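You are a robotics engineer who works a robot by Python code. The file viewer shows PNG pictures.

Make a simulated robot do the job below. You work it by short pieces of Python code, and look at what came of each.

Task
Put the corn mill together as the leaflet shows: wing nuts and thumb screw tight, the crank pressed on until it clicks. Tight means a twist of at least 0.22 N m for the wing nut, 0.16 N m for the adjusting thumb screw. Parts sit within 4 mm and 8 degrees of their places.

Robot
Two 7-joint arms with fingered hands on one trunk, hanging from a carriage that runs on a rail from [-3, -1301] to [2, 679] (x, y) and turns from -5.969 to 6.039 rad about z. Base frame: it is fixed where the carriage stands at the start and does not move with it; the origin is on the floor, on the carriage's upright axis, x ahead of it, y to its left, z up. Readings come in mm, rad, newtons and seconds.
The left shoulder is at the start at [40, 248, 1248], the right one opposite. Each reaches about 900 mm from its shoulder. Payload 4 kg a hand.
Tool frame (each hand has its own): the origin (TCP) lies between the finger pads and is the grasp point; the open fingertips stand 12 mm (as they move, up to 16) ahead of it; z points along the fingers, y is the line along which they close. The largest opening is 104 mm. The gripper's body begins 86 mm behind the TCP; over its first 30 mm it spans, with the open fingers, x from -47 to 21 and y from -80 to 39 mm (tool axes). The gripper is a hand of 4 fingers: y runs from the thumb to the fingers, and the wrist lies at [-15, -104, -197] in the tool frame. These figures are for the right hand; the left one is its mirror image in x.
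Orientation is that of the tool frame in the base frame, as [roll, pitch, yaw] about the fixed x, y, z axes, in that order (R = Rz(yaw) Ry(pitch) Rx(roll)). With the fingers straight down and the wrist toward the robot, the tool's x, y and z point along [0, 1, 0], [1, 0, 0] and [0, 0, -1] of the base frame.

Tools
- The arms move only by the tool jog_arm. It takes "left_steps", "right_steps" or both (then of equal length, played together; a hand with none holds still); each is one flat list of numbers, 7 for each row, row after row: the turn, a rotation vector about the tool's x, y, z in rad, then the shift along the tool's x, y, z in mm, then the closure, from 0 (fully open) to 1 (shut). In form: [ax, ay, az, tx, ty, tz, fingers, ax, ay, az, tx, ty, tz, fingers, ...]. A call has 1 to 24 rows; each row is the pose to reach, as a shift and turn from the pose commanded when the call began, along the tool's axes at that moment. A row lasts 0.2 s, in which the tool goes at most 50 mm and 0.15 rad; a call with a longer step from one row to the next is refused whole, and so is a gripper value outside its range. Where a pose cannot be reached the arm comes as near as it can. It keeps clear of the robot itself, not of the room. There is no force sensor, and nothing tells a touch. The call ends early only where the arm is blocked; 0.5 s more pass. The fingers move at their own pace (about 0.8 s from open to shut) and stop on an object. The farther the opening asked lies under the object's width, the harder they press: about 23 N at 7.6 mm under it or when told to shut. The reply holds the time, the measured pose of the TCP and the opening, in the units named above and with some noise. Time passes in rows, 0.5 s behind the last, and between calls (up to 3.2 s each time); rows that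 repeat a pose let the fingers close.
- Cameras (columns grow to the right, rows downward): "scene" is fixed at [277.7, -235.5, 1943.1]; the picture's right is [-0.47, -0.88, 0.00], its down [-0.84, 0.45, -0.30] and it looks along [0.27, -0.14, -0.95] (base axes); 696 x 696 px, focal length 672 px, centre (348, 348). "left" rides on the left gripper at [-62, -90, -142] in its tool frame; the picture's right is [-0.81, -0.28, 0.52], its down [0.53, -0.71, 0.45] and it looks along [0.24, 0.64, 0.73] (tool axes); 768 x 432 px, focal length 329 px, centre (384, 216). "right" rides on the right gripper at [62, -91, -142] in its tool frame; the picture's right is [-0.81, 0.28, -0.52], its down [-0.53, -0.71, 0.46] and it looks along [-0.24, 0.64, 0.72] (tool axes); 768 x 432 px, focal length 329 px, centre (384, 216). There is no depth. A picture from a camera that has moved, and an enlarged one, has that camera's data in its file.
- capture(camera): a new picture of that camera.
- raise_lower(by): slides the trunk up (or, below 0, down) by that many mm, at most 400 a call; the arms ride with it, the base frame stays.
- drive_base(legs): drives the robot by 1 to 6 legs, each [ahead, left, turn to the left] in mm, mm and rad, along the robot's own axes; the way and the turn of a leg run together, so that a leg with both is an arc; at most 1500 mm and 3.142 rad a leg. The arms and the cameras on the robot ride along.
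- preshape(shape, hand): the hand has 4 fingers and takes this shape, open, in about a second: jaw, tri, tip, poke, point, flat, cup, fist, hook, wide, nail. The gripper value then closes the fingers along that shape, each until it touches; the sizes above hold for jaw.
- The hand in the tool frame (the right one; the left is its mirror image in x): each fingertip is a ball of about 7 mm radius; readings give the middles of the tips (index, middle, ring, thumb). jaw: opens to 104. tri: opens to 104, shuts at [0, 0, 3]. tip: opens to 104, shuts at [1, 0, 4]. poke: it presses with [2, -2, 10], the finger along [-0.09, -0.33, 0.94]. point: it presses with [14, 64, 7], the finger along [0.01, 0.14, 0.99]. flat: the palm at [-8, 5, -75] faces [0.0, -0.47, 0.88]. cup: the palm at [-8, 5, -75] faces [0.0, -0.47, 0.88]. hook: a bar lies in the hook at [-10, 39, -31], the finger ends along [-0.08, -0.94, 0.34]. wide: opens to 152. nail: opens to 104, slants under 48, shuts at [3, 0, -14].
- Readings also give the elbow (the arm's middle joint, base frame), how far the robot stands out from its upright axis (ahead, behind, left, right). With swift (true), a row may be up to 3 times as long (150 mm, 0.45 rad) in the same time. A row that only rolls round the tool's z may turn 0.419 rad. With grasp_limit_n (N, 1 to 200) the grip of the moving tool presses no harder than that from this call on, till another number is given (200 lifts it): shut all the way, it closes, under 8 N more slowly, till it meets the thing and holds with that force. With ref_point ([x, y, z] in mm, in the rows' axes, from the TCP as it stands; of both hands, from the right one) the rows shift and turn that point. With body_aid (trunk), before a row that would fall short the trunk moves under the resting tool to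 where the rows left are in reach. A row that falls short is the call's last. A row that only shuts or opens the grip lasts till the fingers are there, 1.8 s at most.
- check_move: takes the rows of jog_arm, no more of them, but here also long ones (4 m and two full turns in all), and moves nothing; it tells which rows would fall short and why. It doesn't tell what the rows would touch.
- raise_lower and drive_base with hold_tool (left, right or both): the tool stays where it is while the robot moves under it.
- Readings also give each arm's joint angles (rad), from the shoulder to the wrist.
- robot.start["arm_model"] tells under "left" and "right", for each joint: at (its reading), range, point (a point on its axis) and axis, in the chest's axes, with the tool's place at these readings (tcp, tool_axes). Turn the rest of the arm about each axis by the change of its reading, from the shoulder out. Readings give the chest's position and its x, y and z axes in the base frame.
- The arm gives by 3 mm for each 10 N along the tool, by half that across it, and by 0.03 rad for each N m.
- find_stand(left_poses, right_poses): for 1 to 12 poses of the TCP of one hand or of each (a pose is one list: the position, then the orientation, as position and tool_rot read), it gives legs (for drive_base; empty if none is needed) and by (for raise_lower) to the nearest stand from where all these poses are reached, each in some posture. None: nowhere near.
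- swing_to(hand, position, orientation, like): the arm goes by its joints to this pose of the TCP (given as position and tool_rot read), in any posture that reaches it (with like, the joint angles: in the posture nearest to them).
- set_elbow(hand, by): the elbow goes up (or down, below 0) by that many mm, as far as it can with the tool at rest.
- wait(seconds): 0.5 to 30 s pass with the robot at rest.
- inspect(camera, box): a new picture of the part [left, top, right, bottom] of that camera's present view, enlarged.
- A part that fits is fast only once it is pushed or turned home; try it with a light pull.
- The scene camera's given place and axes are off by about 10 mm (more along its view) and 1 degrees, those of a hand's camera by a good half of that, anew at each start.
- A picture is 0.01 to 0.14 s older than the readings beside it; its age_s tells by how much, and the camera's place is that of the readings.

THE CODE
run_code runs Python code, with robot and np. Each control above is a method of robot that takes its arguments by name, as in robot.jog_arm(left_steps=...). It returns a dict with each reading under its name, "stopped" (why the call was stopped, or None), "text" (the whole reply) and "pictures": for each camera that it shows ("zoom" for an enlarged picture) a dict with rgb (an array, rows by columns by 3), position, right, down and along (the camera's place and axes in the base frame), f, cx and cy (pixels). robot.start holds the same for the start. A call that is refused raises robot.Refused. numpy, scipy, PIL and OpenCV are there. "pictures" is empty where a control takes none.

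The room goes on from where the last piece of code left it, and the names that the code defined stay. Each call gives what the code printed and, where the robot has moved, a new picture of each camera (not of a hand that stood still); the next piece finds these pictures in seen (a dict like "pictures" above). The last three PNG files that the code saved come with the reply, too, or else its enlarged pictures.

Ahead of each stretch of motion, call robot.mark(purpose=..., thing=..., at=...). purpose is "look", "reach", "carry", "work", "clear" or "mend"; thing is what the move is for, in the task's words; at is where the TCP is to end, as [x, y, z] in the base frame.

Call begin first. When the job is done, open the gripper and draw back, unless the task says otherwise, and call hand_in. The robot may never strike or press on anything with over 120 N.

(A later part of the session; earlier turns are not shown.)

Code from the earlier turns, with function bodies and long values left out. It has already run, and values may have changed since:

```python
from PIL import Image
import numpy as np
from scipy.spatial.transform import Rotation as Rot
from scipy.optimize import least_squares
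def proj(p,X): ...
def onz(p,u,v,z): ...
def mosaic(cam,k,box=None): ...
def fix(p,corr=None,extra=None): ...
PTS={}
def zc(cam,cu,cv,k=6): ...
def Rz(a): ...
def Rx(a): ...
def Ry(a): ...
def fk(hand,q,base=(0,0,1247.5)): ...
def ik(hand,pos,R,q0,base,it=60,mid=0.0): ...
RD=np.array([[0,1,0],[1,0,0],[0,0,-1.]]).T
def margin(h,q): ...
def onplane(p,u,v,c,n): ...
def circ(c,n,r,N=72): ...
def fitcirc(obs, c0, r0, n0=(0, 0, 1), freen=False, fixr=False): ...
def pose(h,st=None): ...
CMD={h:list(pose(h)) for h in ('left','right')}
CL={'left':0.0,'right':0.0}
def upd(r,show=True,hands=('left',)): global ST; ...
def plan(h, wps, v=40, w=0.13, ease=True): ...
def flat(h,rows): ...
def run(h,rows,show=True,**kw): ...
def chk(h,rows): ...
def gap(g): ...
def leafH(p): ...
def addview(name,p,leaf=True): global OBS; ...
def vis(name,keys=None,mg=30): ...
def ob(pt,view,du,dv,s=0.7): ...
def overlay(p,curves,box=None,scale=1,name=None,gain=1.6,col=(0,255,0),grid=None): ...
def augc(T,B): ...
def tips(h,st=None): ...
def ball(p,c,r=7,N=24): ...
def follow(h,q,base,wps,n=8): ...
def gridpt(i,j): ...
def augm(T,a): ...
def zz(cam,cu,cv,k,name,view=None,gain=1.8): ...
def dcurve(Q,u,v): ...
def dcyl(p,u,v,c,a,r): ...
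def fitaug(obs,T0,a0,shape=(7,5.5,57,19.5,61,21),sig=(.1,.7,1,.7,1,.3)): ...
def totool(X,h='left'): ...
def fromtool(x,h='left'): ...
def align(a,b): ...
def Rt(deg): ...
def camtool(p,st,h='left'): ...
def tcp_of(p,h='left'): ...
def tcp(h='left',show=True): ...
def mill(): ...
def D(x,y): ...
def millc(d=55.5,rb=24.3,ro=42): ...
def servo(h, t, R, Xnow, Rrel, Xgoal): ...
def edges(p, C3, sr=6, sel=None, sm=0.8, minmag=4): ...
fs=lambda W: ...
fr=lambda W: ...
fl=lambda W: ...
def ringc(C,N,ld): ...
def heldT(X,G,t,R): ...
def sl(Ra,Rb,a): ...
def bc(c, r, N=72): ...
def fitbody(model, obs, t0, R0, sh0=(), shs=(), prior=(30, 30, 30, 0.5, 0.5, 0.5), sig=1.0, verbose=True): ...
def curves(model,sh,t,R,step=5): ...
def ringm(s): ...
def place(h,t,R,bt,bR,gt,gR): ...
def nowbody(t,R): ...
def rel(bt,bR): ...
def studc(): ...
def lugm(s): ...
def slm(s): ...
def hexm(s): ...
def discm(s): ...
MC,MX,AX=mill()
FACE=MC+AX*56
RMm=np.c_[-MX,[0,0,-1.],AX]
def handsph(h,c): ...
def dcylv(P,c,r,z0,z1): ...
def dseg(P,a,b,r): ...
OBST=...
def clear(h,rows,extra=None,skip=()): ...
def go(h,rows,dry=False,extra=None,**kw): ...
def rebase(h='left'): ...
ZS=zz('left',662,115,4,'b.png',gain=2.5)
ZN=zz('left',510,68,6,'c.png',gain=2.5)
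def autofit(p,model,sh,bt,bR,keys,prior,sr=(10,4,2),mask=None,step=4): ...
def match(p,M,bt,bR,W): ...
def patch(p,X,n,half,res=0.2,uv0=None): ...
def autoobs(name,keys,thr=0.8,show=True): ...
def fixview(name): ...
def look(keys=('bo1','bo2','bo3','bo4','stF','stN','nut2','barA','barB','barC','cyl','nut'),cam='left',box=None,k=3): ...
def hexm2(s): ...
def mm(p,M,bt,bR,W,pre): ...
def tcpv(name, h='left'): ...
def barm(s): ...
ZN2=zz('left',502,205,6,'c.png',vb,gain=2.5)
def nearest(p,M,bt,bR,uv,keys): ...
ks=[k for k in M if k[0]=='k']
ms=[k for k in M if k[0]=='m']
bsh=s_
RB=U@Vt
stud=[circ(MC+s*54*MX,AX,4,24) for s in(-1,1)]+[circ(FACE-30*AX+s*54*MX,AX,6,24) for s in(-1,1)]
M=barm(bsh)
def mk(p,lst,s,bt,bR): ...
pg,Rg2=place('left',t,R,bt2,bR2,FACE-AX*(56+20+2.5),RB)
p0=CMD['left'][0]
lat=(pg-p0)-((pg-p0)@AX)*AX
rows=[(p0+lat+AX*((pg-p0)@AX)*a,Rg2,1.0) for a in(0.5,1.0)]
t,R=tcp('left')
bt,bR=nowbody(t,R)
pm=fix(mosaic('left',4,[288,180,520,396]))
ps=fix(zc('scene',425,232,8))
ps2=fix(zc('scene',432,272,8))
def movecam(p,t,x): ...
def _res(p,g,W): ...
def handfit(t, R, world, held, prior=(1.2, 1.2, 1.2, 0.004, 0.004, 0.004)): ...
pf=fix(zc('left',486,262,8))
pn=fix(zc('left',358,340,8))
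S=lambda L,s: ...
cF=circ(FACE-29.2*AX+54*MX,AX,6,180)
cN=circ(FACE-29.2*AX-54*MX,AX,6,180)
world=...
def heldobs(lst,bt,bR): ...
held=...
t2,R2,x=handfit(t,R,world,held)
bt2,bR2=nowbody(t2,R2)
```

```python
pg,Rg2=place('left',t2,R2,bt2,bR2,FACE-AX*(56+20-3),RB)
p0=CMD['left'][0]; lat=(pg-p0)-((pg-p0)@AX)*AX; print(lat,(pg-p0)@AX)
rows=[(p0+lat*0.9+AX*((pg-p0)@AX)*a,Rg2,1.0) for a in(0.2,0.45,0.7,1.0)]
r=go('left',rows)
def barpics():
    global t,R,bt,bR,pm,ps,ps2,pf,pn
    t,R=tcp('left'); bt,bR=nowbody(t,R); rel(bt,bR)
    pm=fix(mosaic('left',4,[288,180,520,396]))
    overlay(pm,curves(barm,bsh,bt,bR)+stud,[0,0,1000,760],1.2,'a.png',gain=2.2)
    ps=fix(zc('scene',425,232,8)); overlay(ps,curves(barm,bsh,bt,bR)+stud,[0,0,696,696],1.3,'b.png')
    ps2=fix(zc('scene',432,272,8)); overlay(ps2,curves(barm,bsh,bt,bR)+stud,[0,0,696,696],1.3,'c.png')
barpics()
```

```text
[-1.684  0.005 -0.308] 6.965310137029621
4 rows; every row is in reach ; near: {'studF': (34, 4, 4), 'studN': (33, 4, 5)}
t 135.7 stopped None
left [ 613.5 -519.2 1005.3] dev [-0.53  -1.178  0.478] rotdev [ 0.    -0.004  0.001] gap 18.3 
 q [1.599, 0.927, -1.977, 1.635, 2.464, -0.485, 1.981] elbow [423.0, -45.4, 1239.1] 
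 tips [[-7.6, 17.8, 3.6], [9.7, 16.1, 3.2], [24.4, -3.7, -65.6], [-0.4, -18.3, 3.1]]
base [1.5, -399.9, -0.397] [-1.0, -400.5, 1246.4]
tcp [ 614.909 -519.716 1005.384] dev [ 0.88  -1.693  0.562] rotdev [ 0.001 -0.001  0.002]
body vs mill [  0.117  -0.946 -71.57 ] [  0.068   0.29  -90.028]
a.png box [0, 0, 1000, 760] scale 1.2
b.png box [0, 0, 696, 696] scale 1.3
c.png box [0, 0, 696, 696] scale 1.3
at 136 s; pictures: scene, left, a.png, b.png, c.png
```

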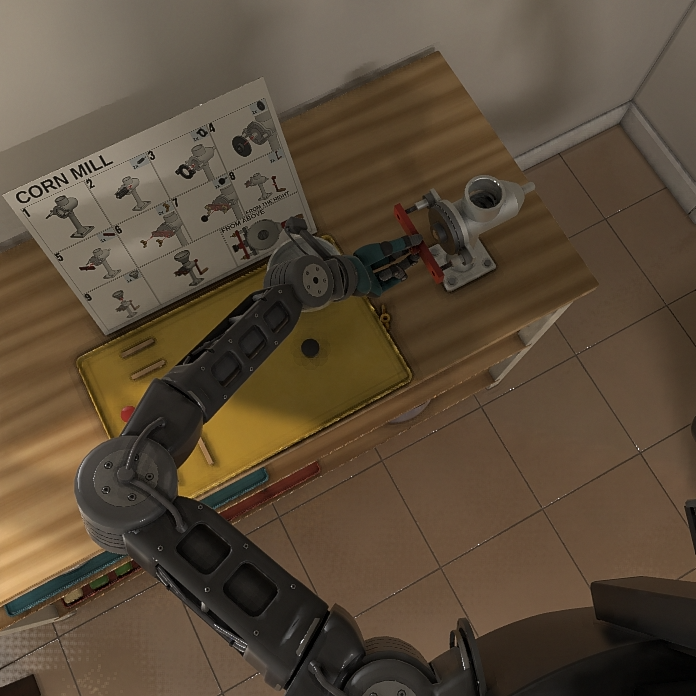

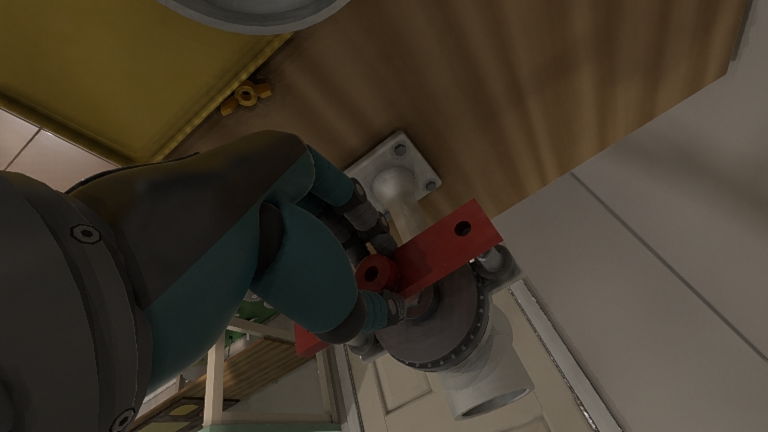

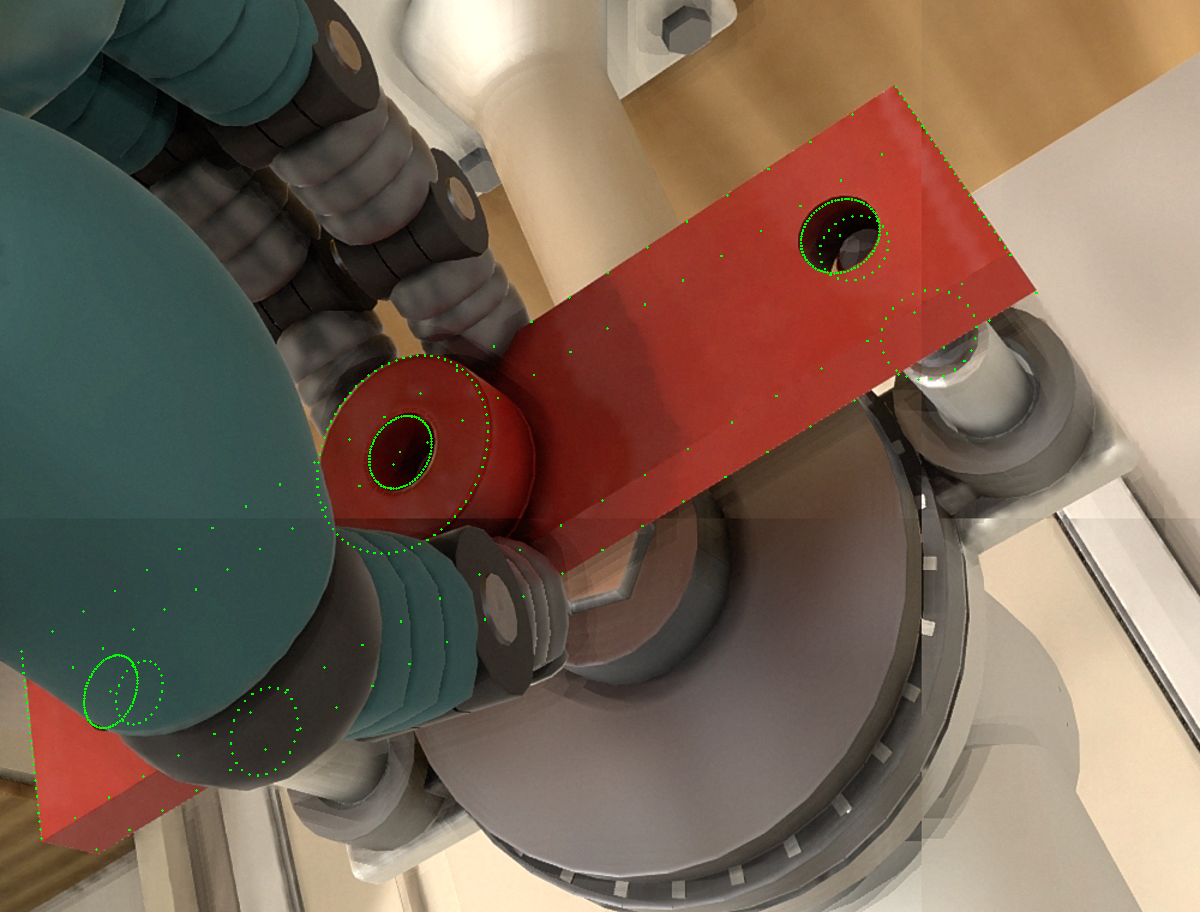

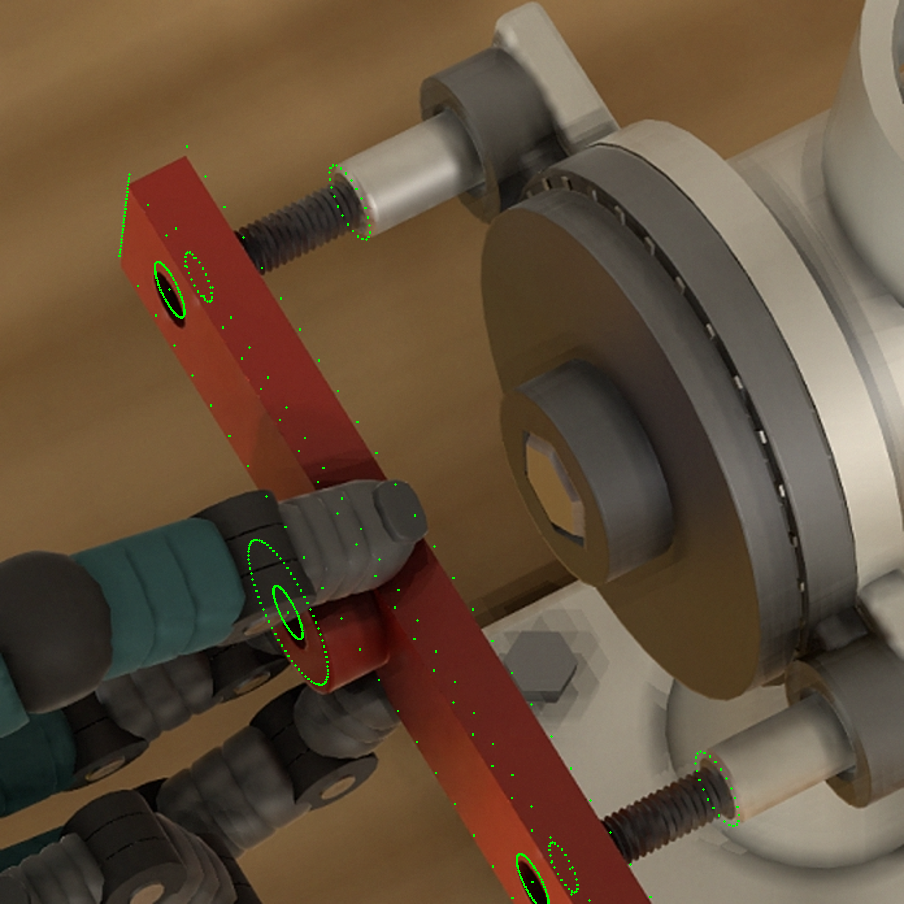

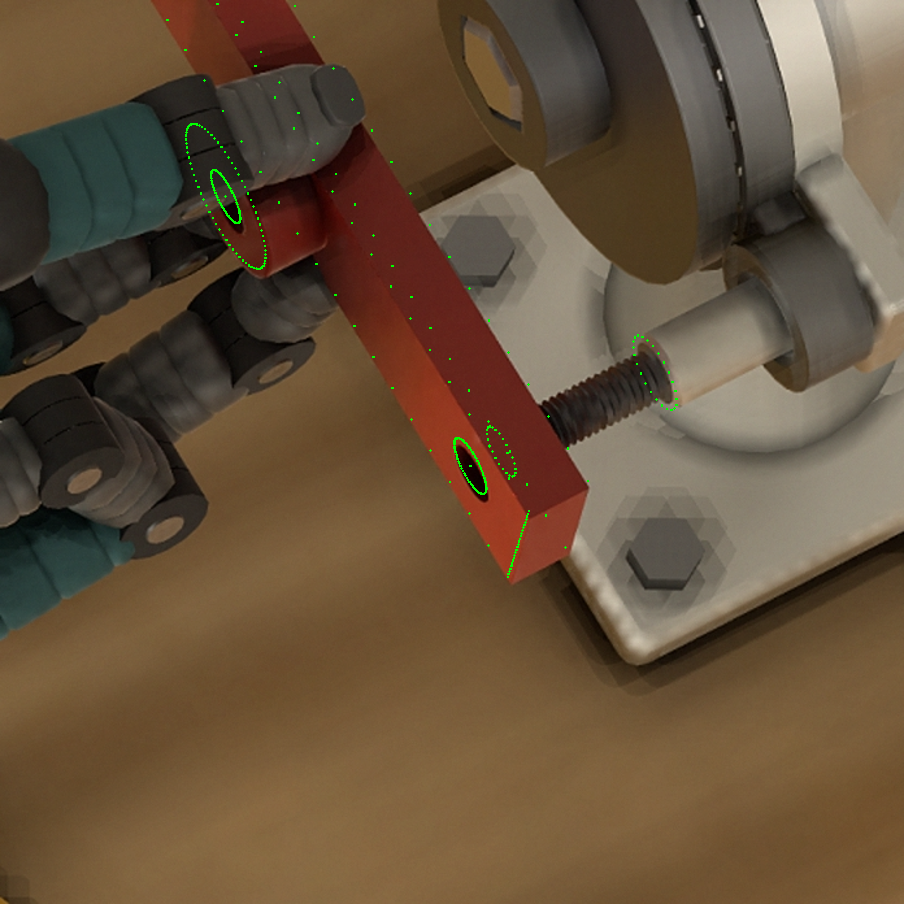

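```python
p0,Rc=CMD['left']
pg=p0+AX*24.5+MX*0.6
robot.mark(purpose='work',thing='red bar',at=[round(float(v),1) for v in pg])
rows=[(p0+MX*0.6+AX*d,Rc,1.0) for d in(4,10,16,21,24.5)]
r=go('left',rows)
barpics()
```

```text
5 rows; every row is in reach ; near: {'barrel': (30, 5, 0), 'studF': (33, 5, 4), 'studN': (22, 5, 8)}
t 136.9 stopped None
left [ 614.2 -541.6 1004.4] dev [-0.358  0.924 -0.422] rotdev [ 0.002 -0.     0.001] gap 18.3 
 q [1.571, 0.873, -1.937, 1.6, 2.412, -0.48, 2.046] elbow [431.3, -62.7, 1235.5] 
 tips [[-7.4, 16.3, 4.1], [9.7, 16.1, 3.2], [24.4, -3.7, -65.6], [1.1, -18.5, 2.8]]
base [1.5, -399.9, -0.397] [-0.5, -399.1, 1247.2]
tcp [ 615.362 -541.341 1004.416] dev [ 0.804  1.183 -0.406] rotdev [0.003 0.001 0.002]
body vs mill [ -0.397   0.004 -49.944] [ -0.012   0.175 -90.155]
a.png box [0, 0, 1000, 760] scale 1.2
b.png box [0, 0, 696, 696] scale 1.3
c.png box [0, 0, 696, 696] scale 1.3
at 137 s; pictures: scene, left, a.png, b.png, c.png
```

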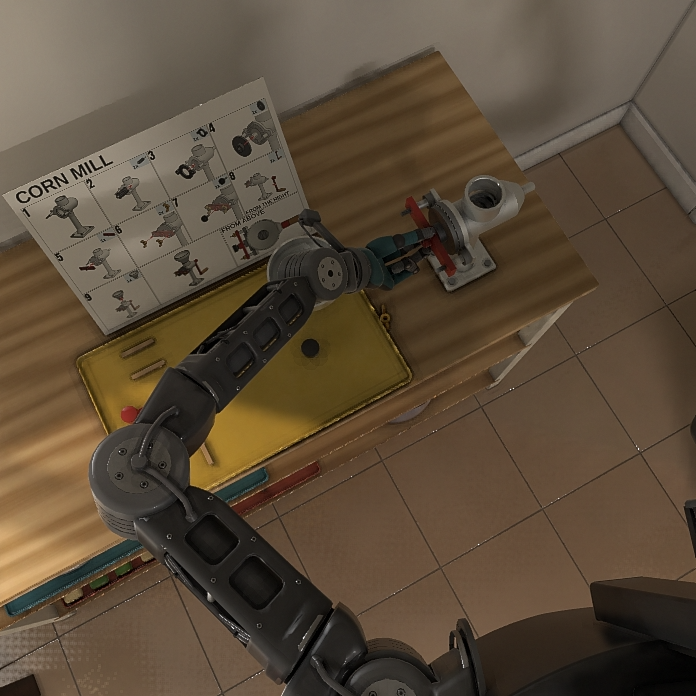

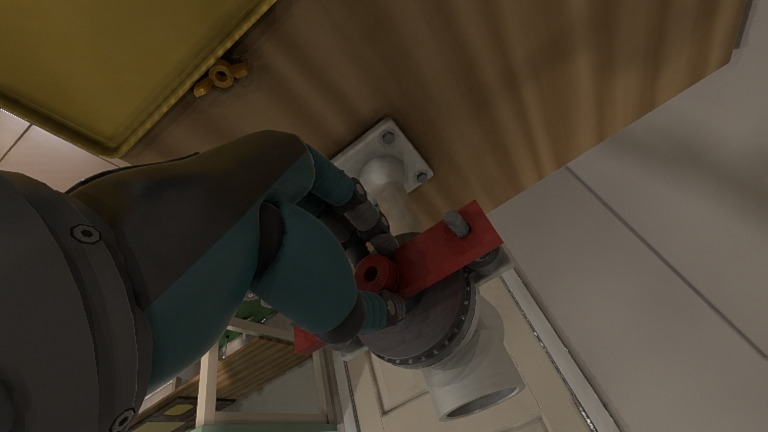

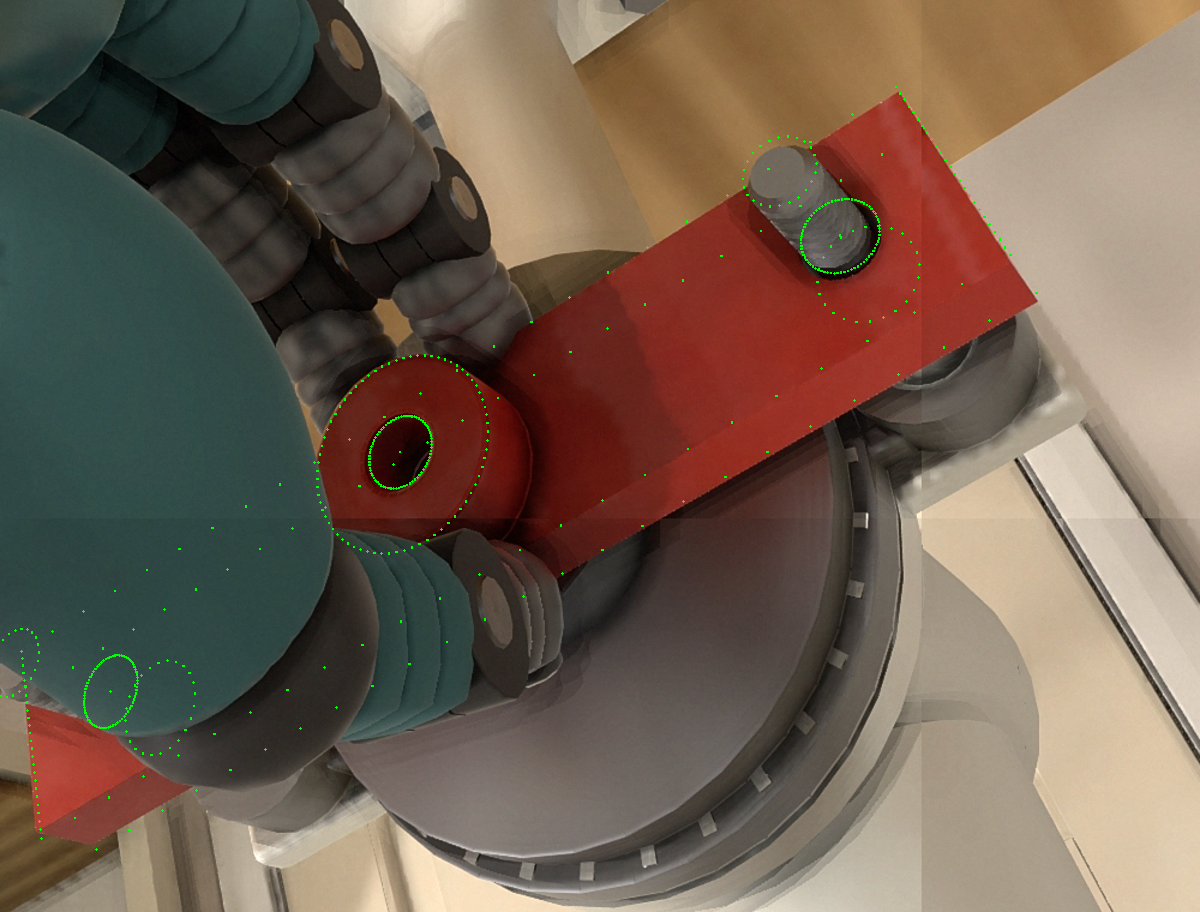

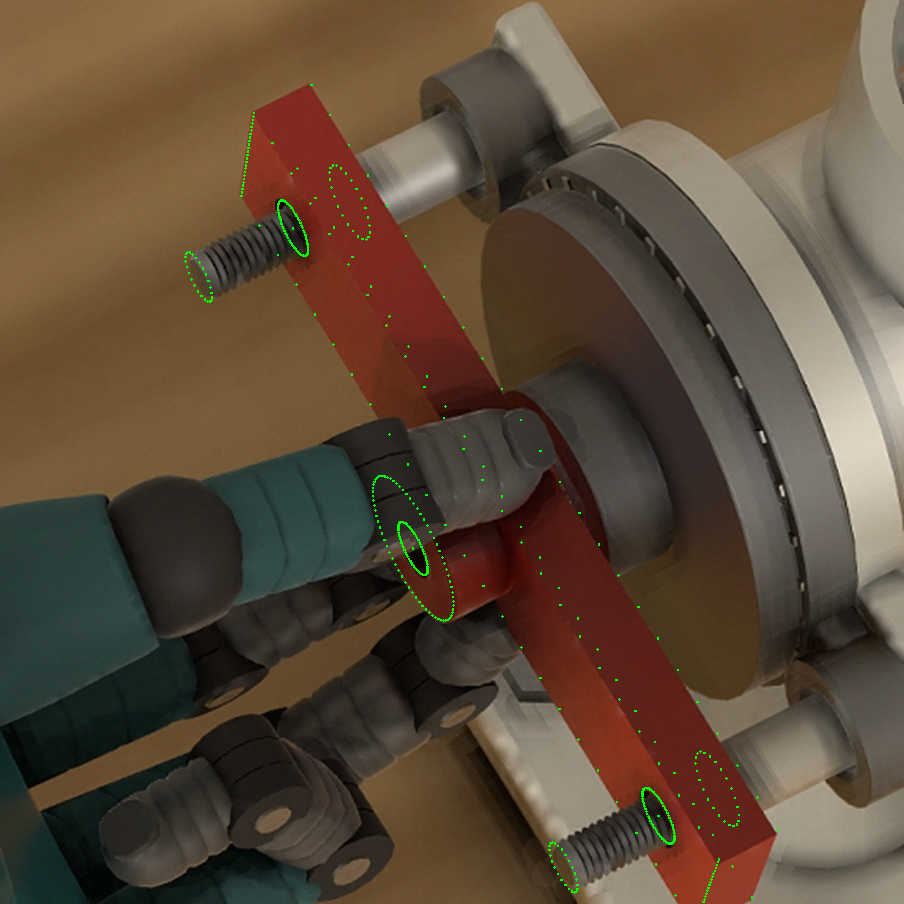

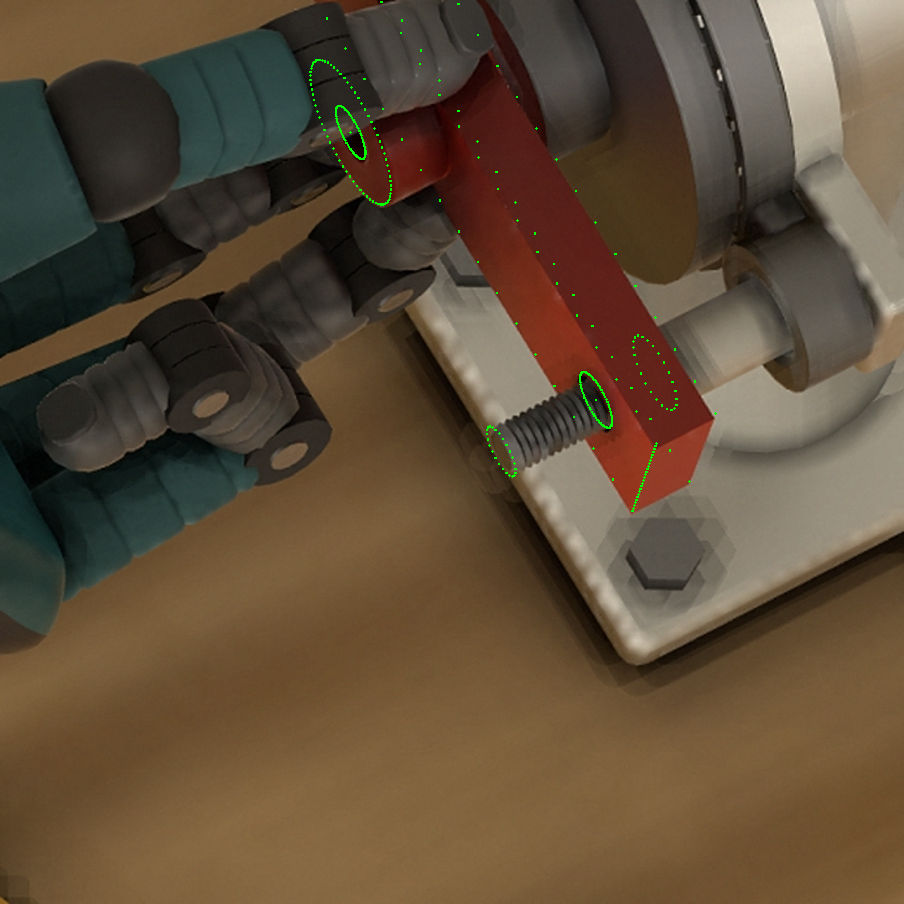

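```python
pq=zz('left',220,78,8,'a.png',gain=2.2)
print(type(ZN),type(ZN2),type(ZS))
def g_(z): return z if isinstance(z,dict) else z[0]
ims=[np.clip(g_(z)['rgb']*2.0,0,255).astype('uint8') for z in (ZN,ZN2,ZS)]
print([i.shape for i in ims])
Image.fromarray(np.vstack([i[:432,:768] for i in ims])).save('b.png')
n1=fix(zc('scene',252,309,12)); n2=fix(zc('scene',385,318,12))
Image.fromarray(np.clip(np.hstack([n1['rgb'],n2['rgb']])*1.5,0,255).astype('uint8')).save('c.png')
```

```text
<class 'dict'> <class 'dict'> <class 'dict'>
[(432, 768, 3), (432, 768, 3), (432, 768, 3)]
at 137 s; pictures: a.png, b.png, c.png
```

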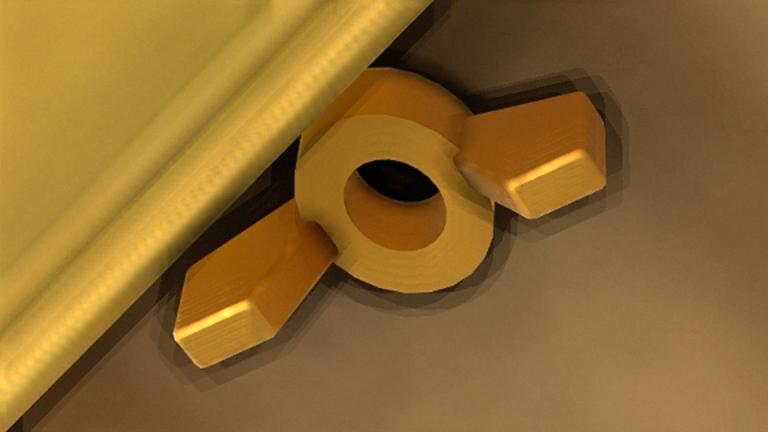

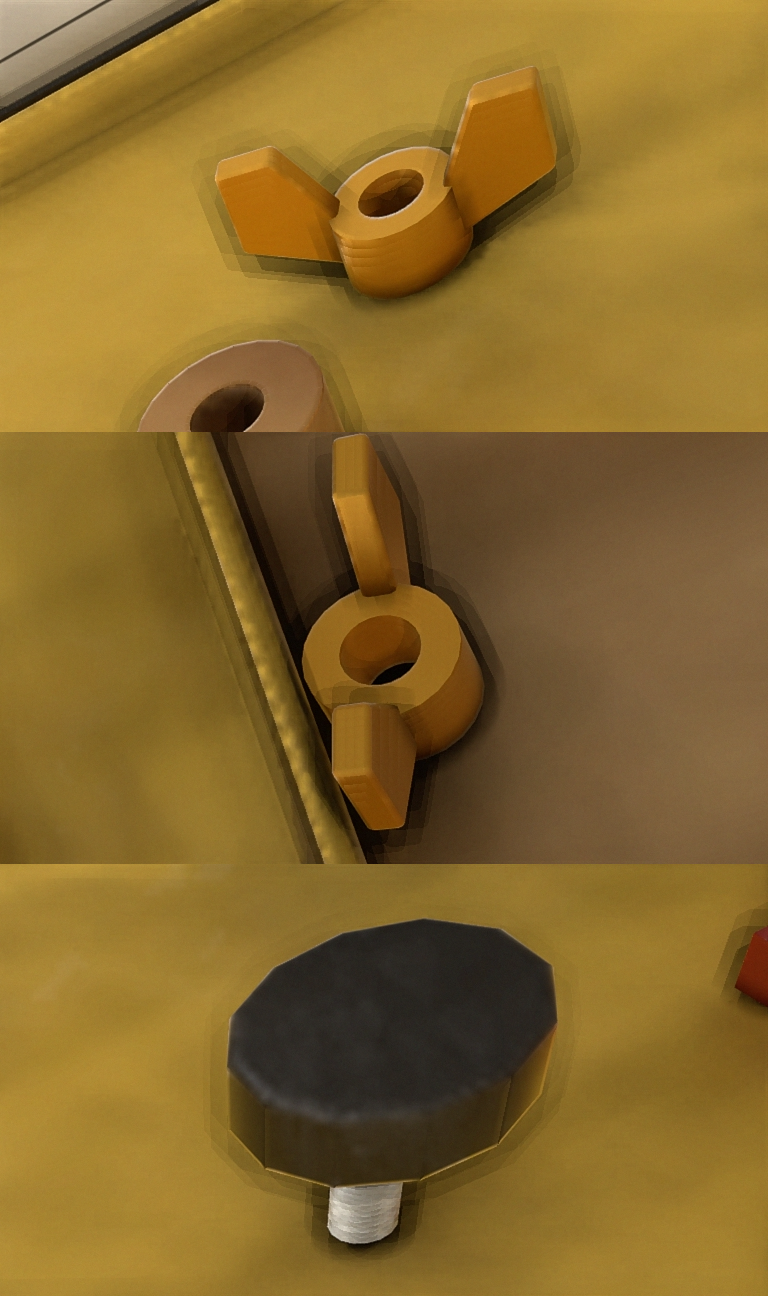

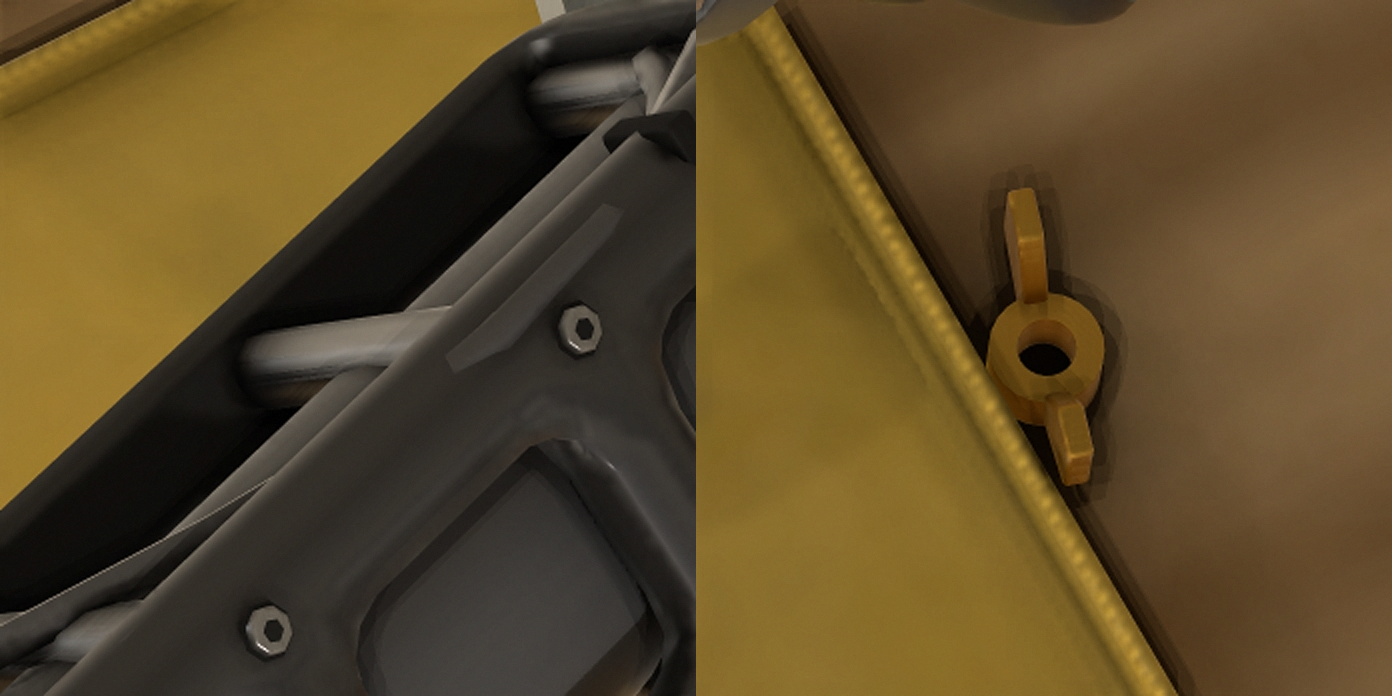

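```python
def nutm(s):
    # origin: hub top centre; z points down (toward the seat); y along the wings
    ro,ri,hw,th,rl,zl,rh,hh=s
    d={'C':np.zeros(3),'top':bc((0,0,0),rh,180),'bore':bc((0,0,0),4.2,180),'bot':bc((0,0,hh),rh,180)}
    for a,sy in (('p',1),('n',-1)):
        for b,sx in (('l',-1),('r',1)):
            d['o'+a+b]=np.array([sx*th,sy*ro,-hw]); d['i'+a+b]=np.array([sx*th,sy*ri,-hw]); d['w'+a+b]=np.array([sx*th,sy*rl,-zl])
            d['e'+a+b]=('line',d['o'+a+b],d['w'+a+b])
    return d
nsh=np.array([21.5,14.5,11,2.1,22,0,8.5,10.5])
def Rnut(ang): # ang: direction of body y in the base xy plane
    y=np.array([np.cos(ang),np.sin(ang),0]); z=np.array([0,0,-1.]); return np.c_[np.cross(y,z),y,z]
def mko(p,Mm,lst,bt,bR,off=(0,0),s=1):
    out=[]
    for uv,pre in lst:
        uv=(np.array(uv,float)-off)/s
        kk=[k for k in Mm if k.startswith(pre) and not isinstance(Mm[k],tuple) and np.ndim(Mm[k])==1]
        out.append((p,nearest(p,Mm,bt,bR,uv,kk),[tuple(uv)]))
    return out
Mn=nutm(nsh); b0=PTS['nut2']; R0=Rnut(np.radians(-20))
sh_=proj(pq,b0)[0]-(395,204); print(sh_); 
pq2=dict(pq); pq2['cx']-=sh_[0]; pq2['cy']-=sh_[1]
sh_=proj(ZN2,b0)[0]-(380,650-432); print(sh_); Z2=dict(ZN2); Z2['cx']-=sh_[0]; Z2['cy']-=sh_[1]
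obs=mko(pq2,Mn,[((510,185),'i'),((582,150),'o'),((607,185),'o'),((531,219),'i'),((583,92),'w'),((175,333),'o'),((248,300),'i'),((274,337),'i'),((201,368),'o'),((187,268),'w'),((395,204),'C')],b0,R0)
obs+=mko(n2,Mn,[((1009,191),'o'),((1030,188),'o'),((1038,234),'i'),((1016,238),'i'),((1059,406),'i'),((1083,402),'i'),((1091,451),'o'),((1067,455),'o'),((1047,348),'C')],b0,R0,(696,0))
obs+=mko(Z2,Mn,[((333,440),'o'),((362,434),'o'),((366,492),'i'),((333,500),'i'),((332,708),'i'),((370,703),'i'),((372,765),'o'),((333,772),'o'),((380,650),'C'),((404,826),'w')],b0,R0,(0,432))
print([o[1] for o in obs])
obs+=[(pq2,'top',[(297,190),(380,115),(440,130),(492,235),(420,293),(350,277)]),(pq2,'bot',[(385,68),(430,78),(460,103)]),(Z2,'bot',[(484,690-432),(470,725-432),(435,753-432)])]
N2t,N2R,nsh=fitbody(nutm,obs,b0,R0,nsh,(3,3,3,1,3,3,1,2),prior=(2,2,2,.01,.01,.3),sig=2)
ims=[overlay(p,curves(nutm,nsh,N2t,N2R),[0,0,696,432] if p is not n2 else [0,130,696,562],1) for p in (pq2,Z2,n2)]
Image.fromarray(np.vstack([np.array(i) for i in ims])).save('a.png')
```

```text
[ 0.934 -6.903]
[-0.318 -1.972]
['ipr', 'opr', 'opl', 'ipl', 'wpr', 'onr', 'inr', 'inl', 'onl', 'wnr', 'C', 'opr', 'opl', 'ipl', 'ipr', 'inr', 'inl', 'onl', 'onr', 'C', 'opr', 'opr', 'ipl', 'ipr', 'inr', 'inl', 'onl', 'onr', 'C', 'wnl']
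t [ 579.478 -459.344  830.238] rot vs R0 (deg) [ 0.229  0.046 -2.906] shape [20.637 13.142 11.718  1.772 20.721 -1.768  8.481 10.575] rms 1.66 sd [0.052 0.052 0.216] [0.241 0.283 0.15 ]
at 137 s; pictures: a.png
```

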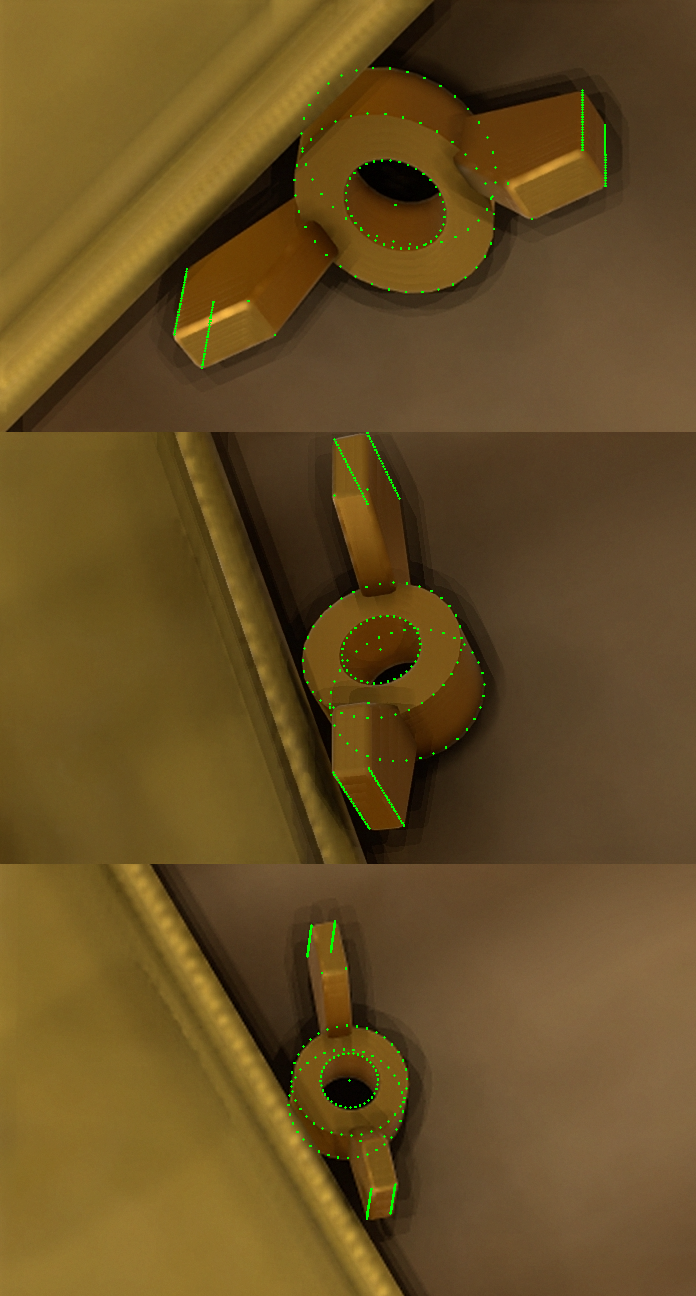

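```python
Mn=nutm(nsh)
b0=PTS['nut']; R0=Rnut(np.arctan2(-0.93,-0.35))
sh_=proj(ZN,b0)[0]-(390,192); print(sh_); Z1=dict(ZN); Z1['cx']-=sh_[0]; Z1['cy']-=sh_[1]
obs=mko(Z1,Mn,[((268,146),'i'),((217,180),'o'),((245,253),'w'),((530,67),'o'),((538,80),'o'),((473,106),'i'),((555,170),'w'),((390,192),'C')],b0,R0)
print([o[1] for o in obs])
N1t,N1R,_=fitbody(nutm,obs,b0,R0,nsh,[.05]*8,prior=(1,1,.3,.005,.005,.5),sig=2)
print(np.degrees(np.arctan2(N1R[1,1],N1R[0,1])),np.degrees(np.arctan2(N2R[1,1],N2R[0,1])))
overlay(Z1,curves(nutm,nsh,N1t,N1R),[0,0,768,432],1.3,'a.png')
# rim: outer silhouette and bright crest in three views
for nm,p,L in (('pq2',pq2,[(432,2),(303,132),(160,287),(25,428)]),('Z2',Z2,[(215,5),(303,240),(362,428)]),('n2',n2,[(778-696,5),(985-696,365),(1178-696,694)])):
    for z in (828,831,834): print(nm,z,[np.round(onz(p,u,v,z)[:2],1).tolist() for u,v in L])
for nm,p,L in (('pq2',pq2,[(405,2),(200,212),(2,415)]),('Z2',Z2,[(192,5),(262,200),(340,428)]),('n2',n2,[(765-696,15),(975-696,370),(1160-696,690)])):
    for z in (828,831,834): print('crest',nm,z,[np.round(onz(p,u,v,z)[:2],1).tolist() for u,v in L])
print(pq2['position'],Z2['position'])
```

```text
[-3.989 -1.581]
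['inr', 'onl', 'wnl', 'opr', 'opl', 'ipl', 'wpl', 'C']
t [ 703.711 -260.718  834.293] rot vs R0 (deg) [ 0.101  0.026 -2.227] shape [20.635 13.159 11.715  1.764 20.722 -1.772  8.481 10.575] rms 0.99 sd [0.41  0.113 0.275] [0.28  0.283 0.614]
-108.39628793293919 -17.093814527127805
a.png box [0, 0, 768, 432] scale 1.3
pq2 828 [[596.0, -450.5], [578.2, -450.5], [556.7, -451.1], [535.9, -451.5]]
pq2 831 [[597.0, -449.9], [579.4, -449.9], [558.1, -450.5], [537.6, -450.9]]
pq2 834 [[598.0, -449.2], [580.5, -449.3], [559.5, -449.9], [539.2, -450.2]]
Z2 828 [[618.9, -450.2], [582.0, -450.6], [557.3, -449.7]]
Z2 831 [[616.4, -450.6], [580.0, -450.9], [555.7, -450.1]]
Z2 834 [[613.9, -450.9], [578.1, -451.2], [554.2, -450.4]]
n2 828 [[645.8, -451.0], [581.8, -450.6], [524.5, -450.7]]
n2 831 [[644.8, -450.4], [581.0, -450.0], [523.8, -450.1]]
n2 834 [[643.8, -449.9], [580.2, -449.4], [523.2, -449.5]]
crest pq2 828 [[594.3, -449.0], [565.4, -449.2], [535.7, -449.4]]
crest pq2 831 [[595.3, -448.4], [566.7, -448.6], [537.3, -448.8]]
crest pq2 834 [[596.3, -447.8], [568.0, -448.0], [538.9, -448.2]]
crest Z2 828 [[620.4, -447.6], [589.2, -447.8], [558.2, -447.6]]
crest Z2 831 [[617.9, -448.0], [587.1, -448.2], [556.6, -448.0]]
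crest Z2 834 [[615.4, -448.4], [585.1, -448.5], [555.0, -448.3]]
crest n2 828 [[645.4, -448.6], [581.8, -448.9], [526.3, -448.7]]
crest n2 831 [[644.4, -448.0], [581.0, -448.4], [525.6, -448.1]]
crest n2 834 [[643.4, -447.4], [580.2, -447.8], [524.9, -447.5]]
[ 683.294 -394.669 1101.337] [ 455.166 -473.08  1023.567]
at 137 s; pictures: a.png
```

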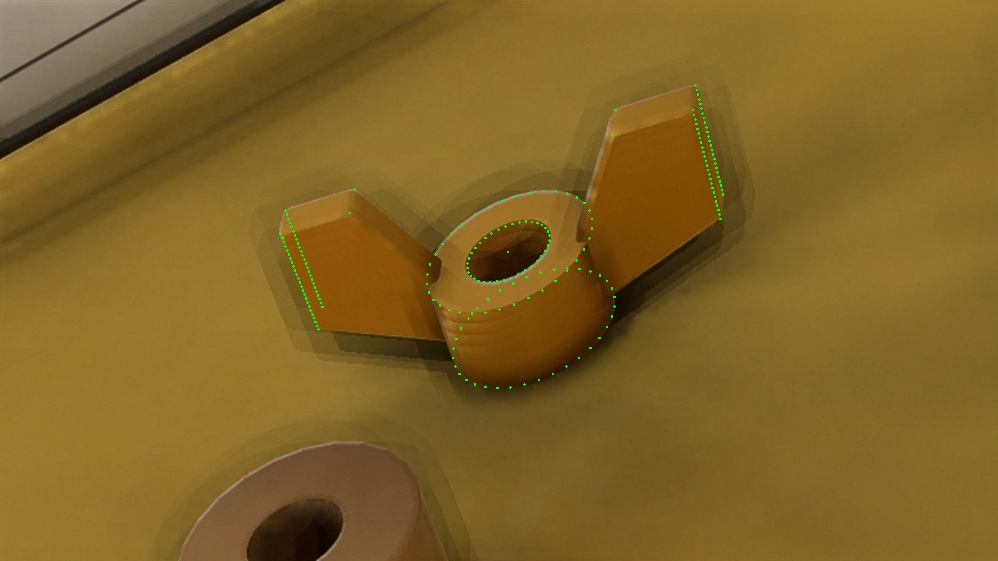

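```python
OBST['holder']=lambda P:dcylv(P,PTS['cyl'],13,823,849)
OBST['bar']=lambda P:dseg(P,FACE-35*AX-58*MX,FACE-35*AX+58*MX,12)
Rn1=Rz(np.radians(-18.4))@RD
Gn1=np.r_[N1t[:2]-1.2*Rn1[:2,1],835.0]
p0,Rc=CMD['left']
rel_=[(p0-AX*1.5,Rc,gap(42))]*2
CMD0=CMD['left']; CL0=CL['left']
CMD['left']=[p0-AX*1.5,Rc]; CL['left']=gap(42)
wps=[(p0-AX*35,Rc,gap(42)),((630,-440,1020),sl(Rc,Rn1,0.2),gap(36)),((680,-320,1005),sl(Rc,Rn1,0.7),gap(30)),(Gn1+[0,8,115],Rn1,gap(30)),(Gn1+[0,0,35],Rn1,gap(30))]
rows=rel_+plan('left',wps,v=42,w=0.135)
CMD['left']=CMD0; CL['left']=CL0
go('left',rows,dry=True)
print(clear('left',[(Gn1,Rn1,gap(30))]),clear('left',rows[6:]))
```

```text
22 rows; every row is in reach ; near: {'hopper': (22, 22, 9), 'holder': (16, 22, 0), 'bar': (9, 1, 0)}
{'hopper': (16, 1, 11), 'table': (0, 1, 0), 'holder': (-1, 1, 1)} {'hopper': (22, 16, 9), 'holder': (16, 16, 0)}
at 137 s; pictures: scene
```

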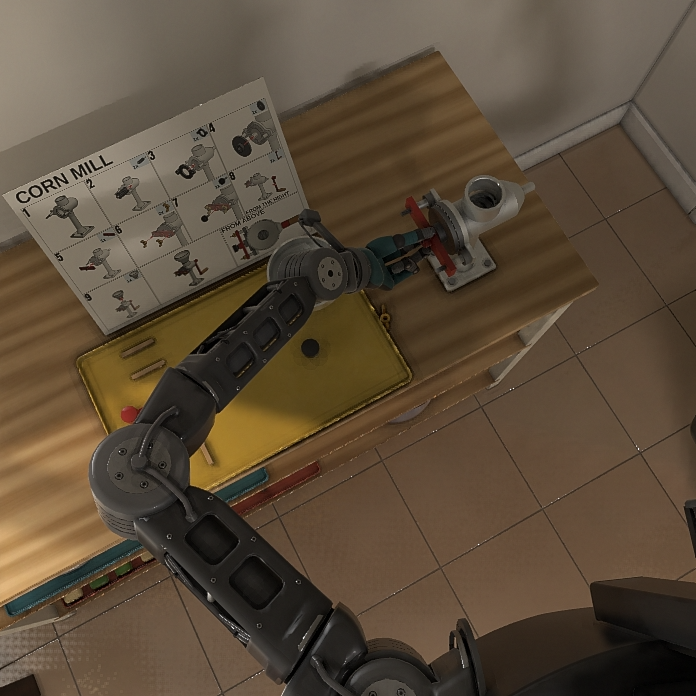

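```python
robot.mark(purpose='clear',thing='red bar',at=[round(float(v),1) for v in p0-AX*35])
r=go('left',rel_+[(p0-AX*12,Rc,gap(42)),(p0-AX*35,Rc,gap(42))])
robot.mark(purpose='reach',thing='wing nut',at=[round(float(v),1) for v in Gn1])
wps[1]=((630,-440,1020),sl(Rc,Rn1,0.2),gap(36)); wps[2:]=[(w[0],w[1],gap(28)) for w in wps[2:]]
r=go('left',plan('left',wps[1:],v=42,w=0.135))
t,R=tcp('left')
pm=fix(mosaic('left',4,[288,216,600,432]))
overlay(pm,curves(nutm,nsh,N1t,N1R)+[circ(PTS['cyl'],(0,0,1),12,36)],[0,0,1100,800],1.1,'a.png',gain=1.8)
ps=fix(zc('scene',436,245,6)); overlay(ps,curves(barm,bsh,FACE-50*AX,RB)+stud,[0,0,696,696],1.2,'b.png')
```

```text
4 rows; every row is in reach ; near: {'hopper': (34, 4, 9), 'bar': (9, 1, 0)}
t 138.2 stopped None
left [ 613.2 -509.3 1005.2] dev [-1.46  -1.776  0.378] rotdev [-0.001 -0.003  0.002] gap 43.6 
 q [1.56, 0.967, -1.92, 1.653, 2.405, -0.511, 2.009] elbow [420.2, -32.5, 1232.2] 
 tips [[-7.6, 29.2, 3.9], [8.9, 28.9, 4.5], [24.5, -7.2, -55.5], [-0.1, -28.7, 2.7]]
base [1.5, -400.0, -0.397] [-1.8, -400.9, 1246.0]
19 rows; every row is in reach ; near: {'hopper': (22, 19, 9), 'holder': (16, 19, 0)}
t 142.7 stopped None
left [ 702.3 -261.4  866.6] dev [-0.273 -1.061 -3.4  ] rotdev [0.002 0.001 0.004] gap 28.5 
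 q [1.627, 1.11, -2.133, 1.627, 0.93, -0.595, 1.035] elbow [390.0, 8.9, 1238.1] 
 tips [[-8.8, 20.7, 3.8], [8.6, 20.2, 3.3], [24.8, -7.5, -55.5], [-0.1, -21.2, 2.2]]
base [1.5, -399.9, -0.397] [-0.6, -400.8, 1243.1]
tcp [ 702.395 -260.735  866.873] dev [-0.177 -0.395 -3.127] rotdev [ 0.001 -0.002  0.004]
a.png box [0, 0, 1100, 800] scale 1.1
b.png box [0, 0, 696, 696] scale 1.2
at 143 s; pictures: scene, left, a.png, b.png
```

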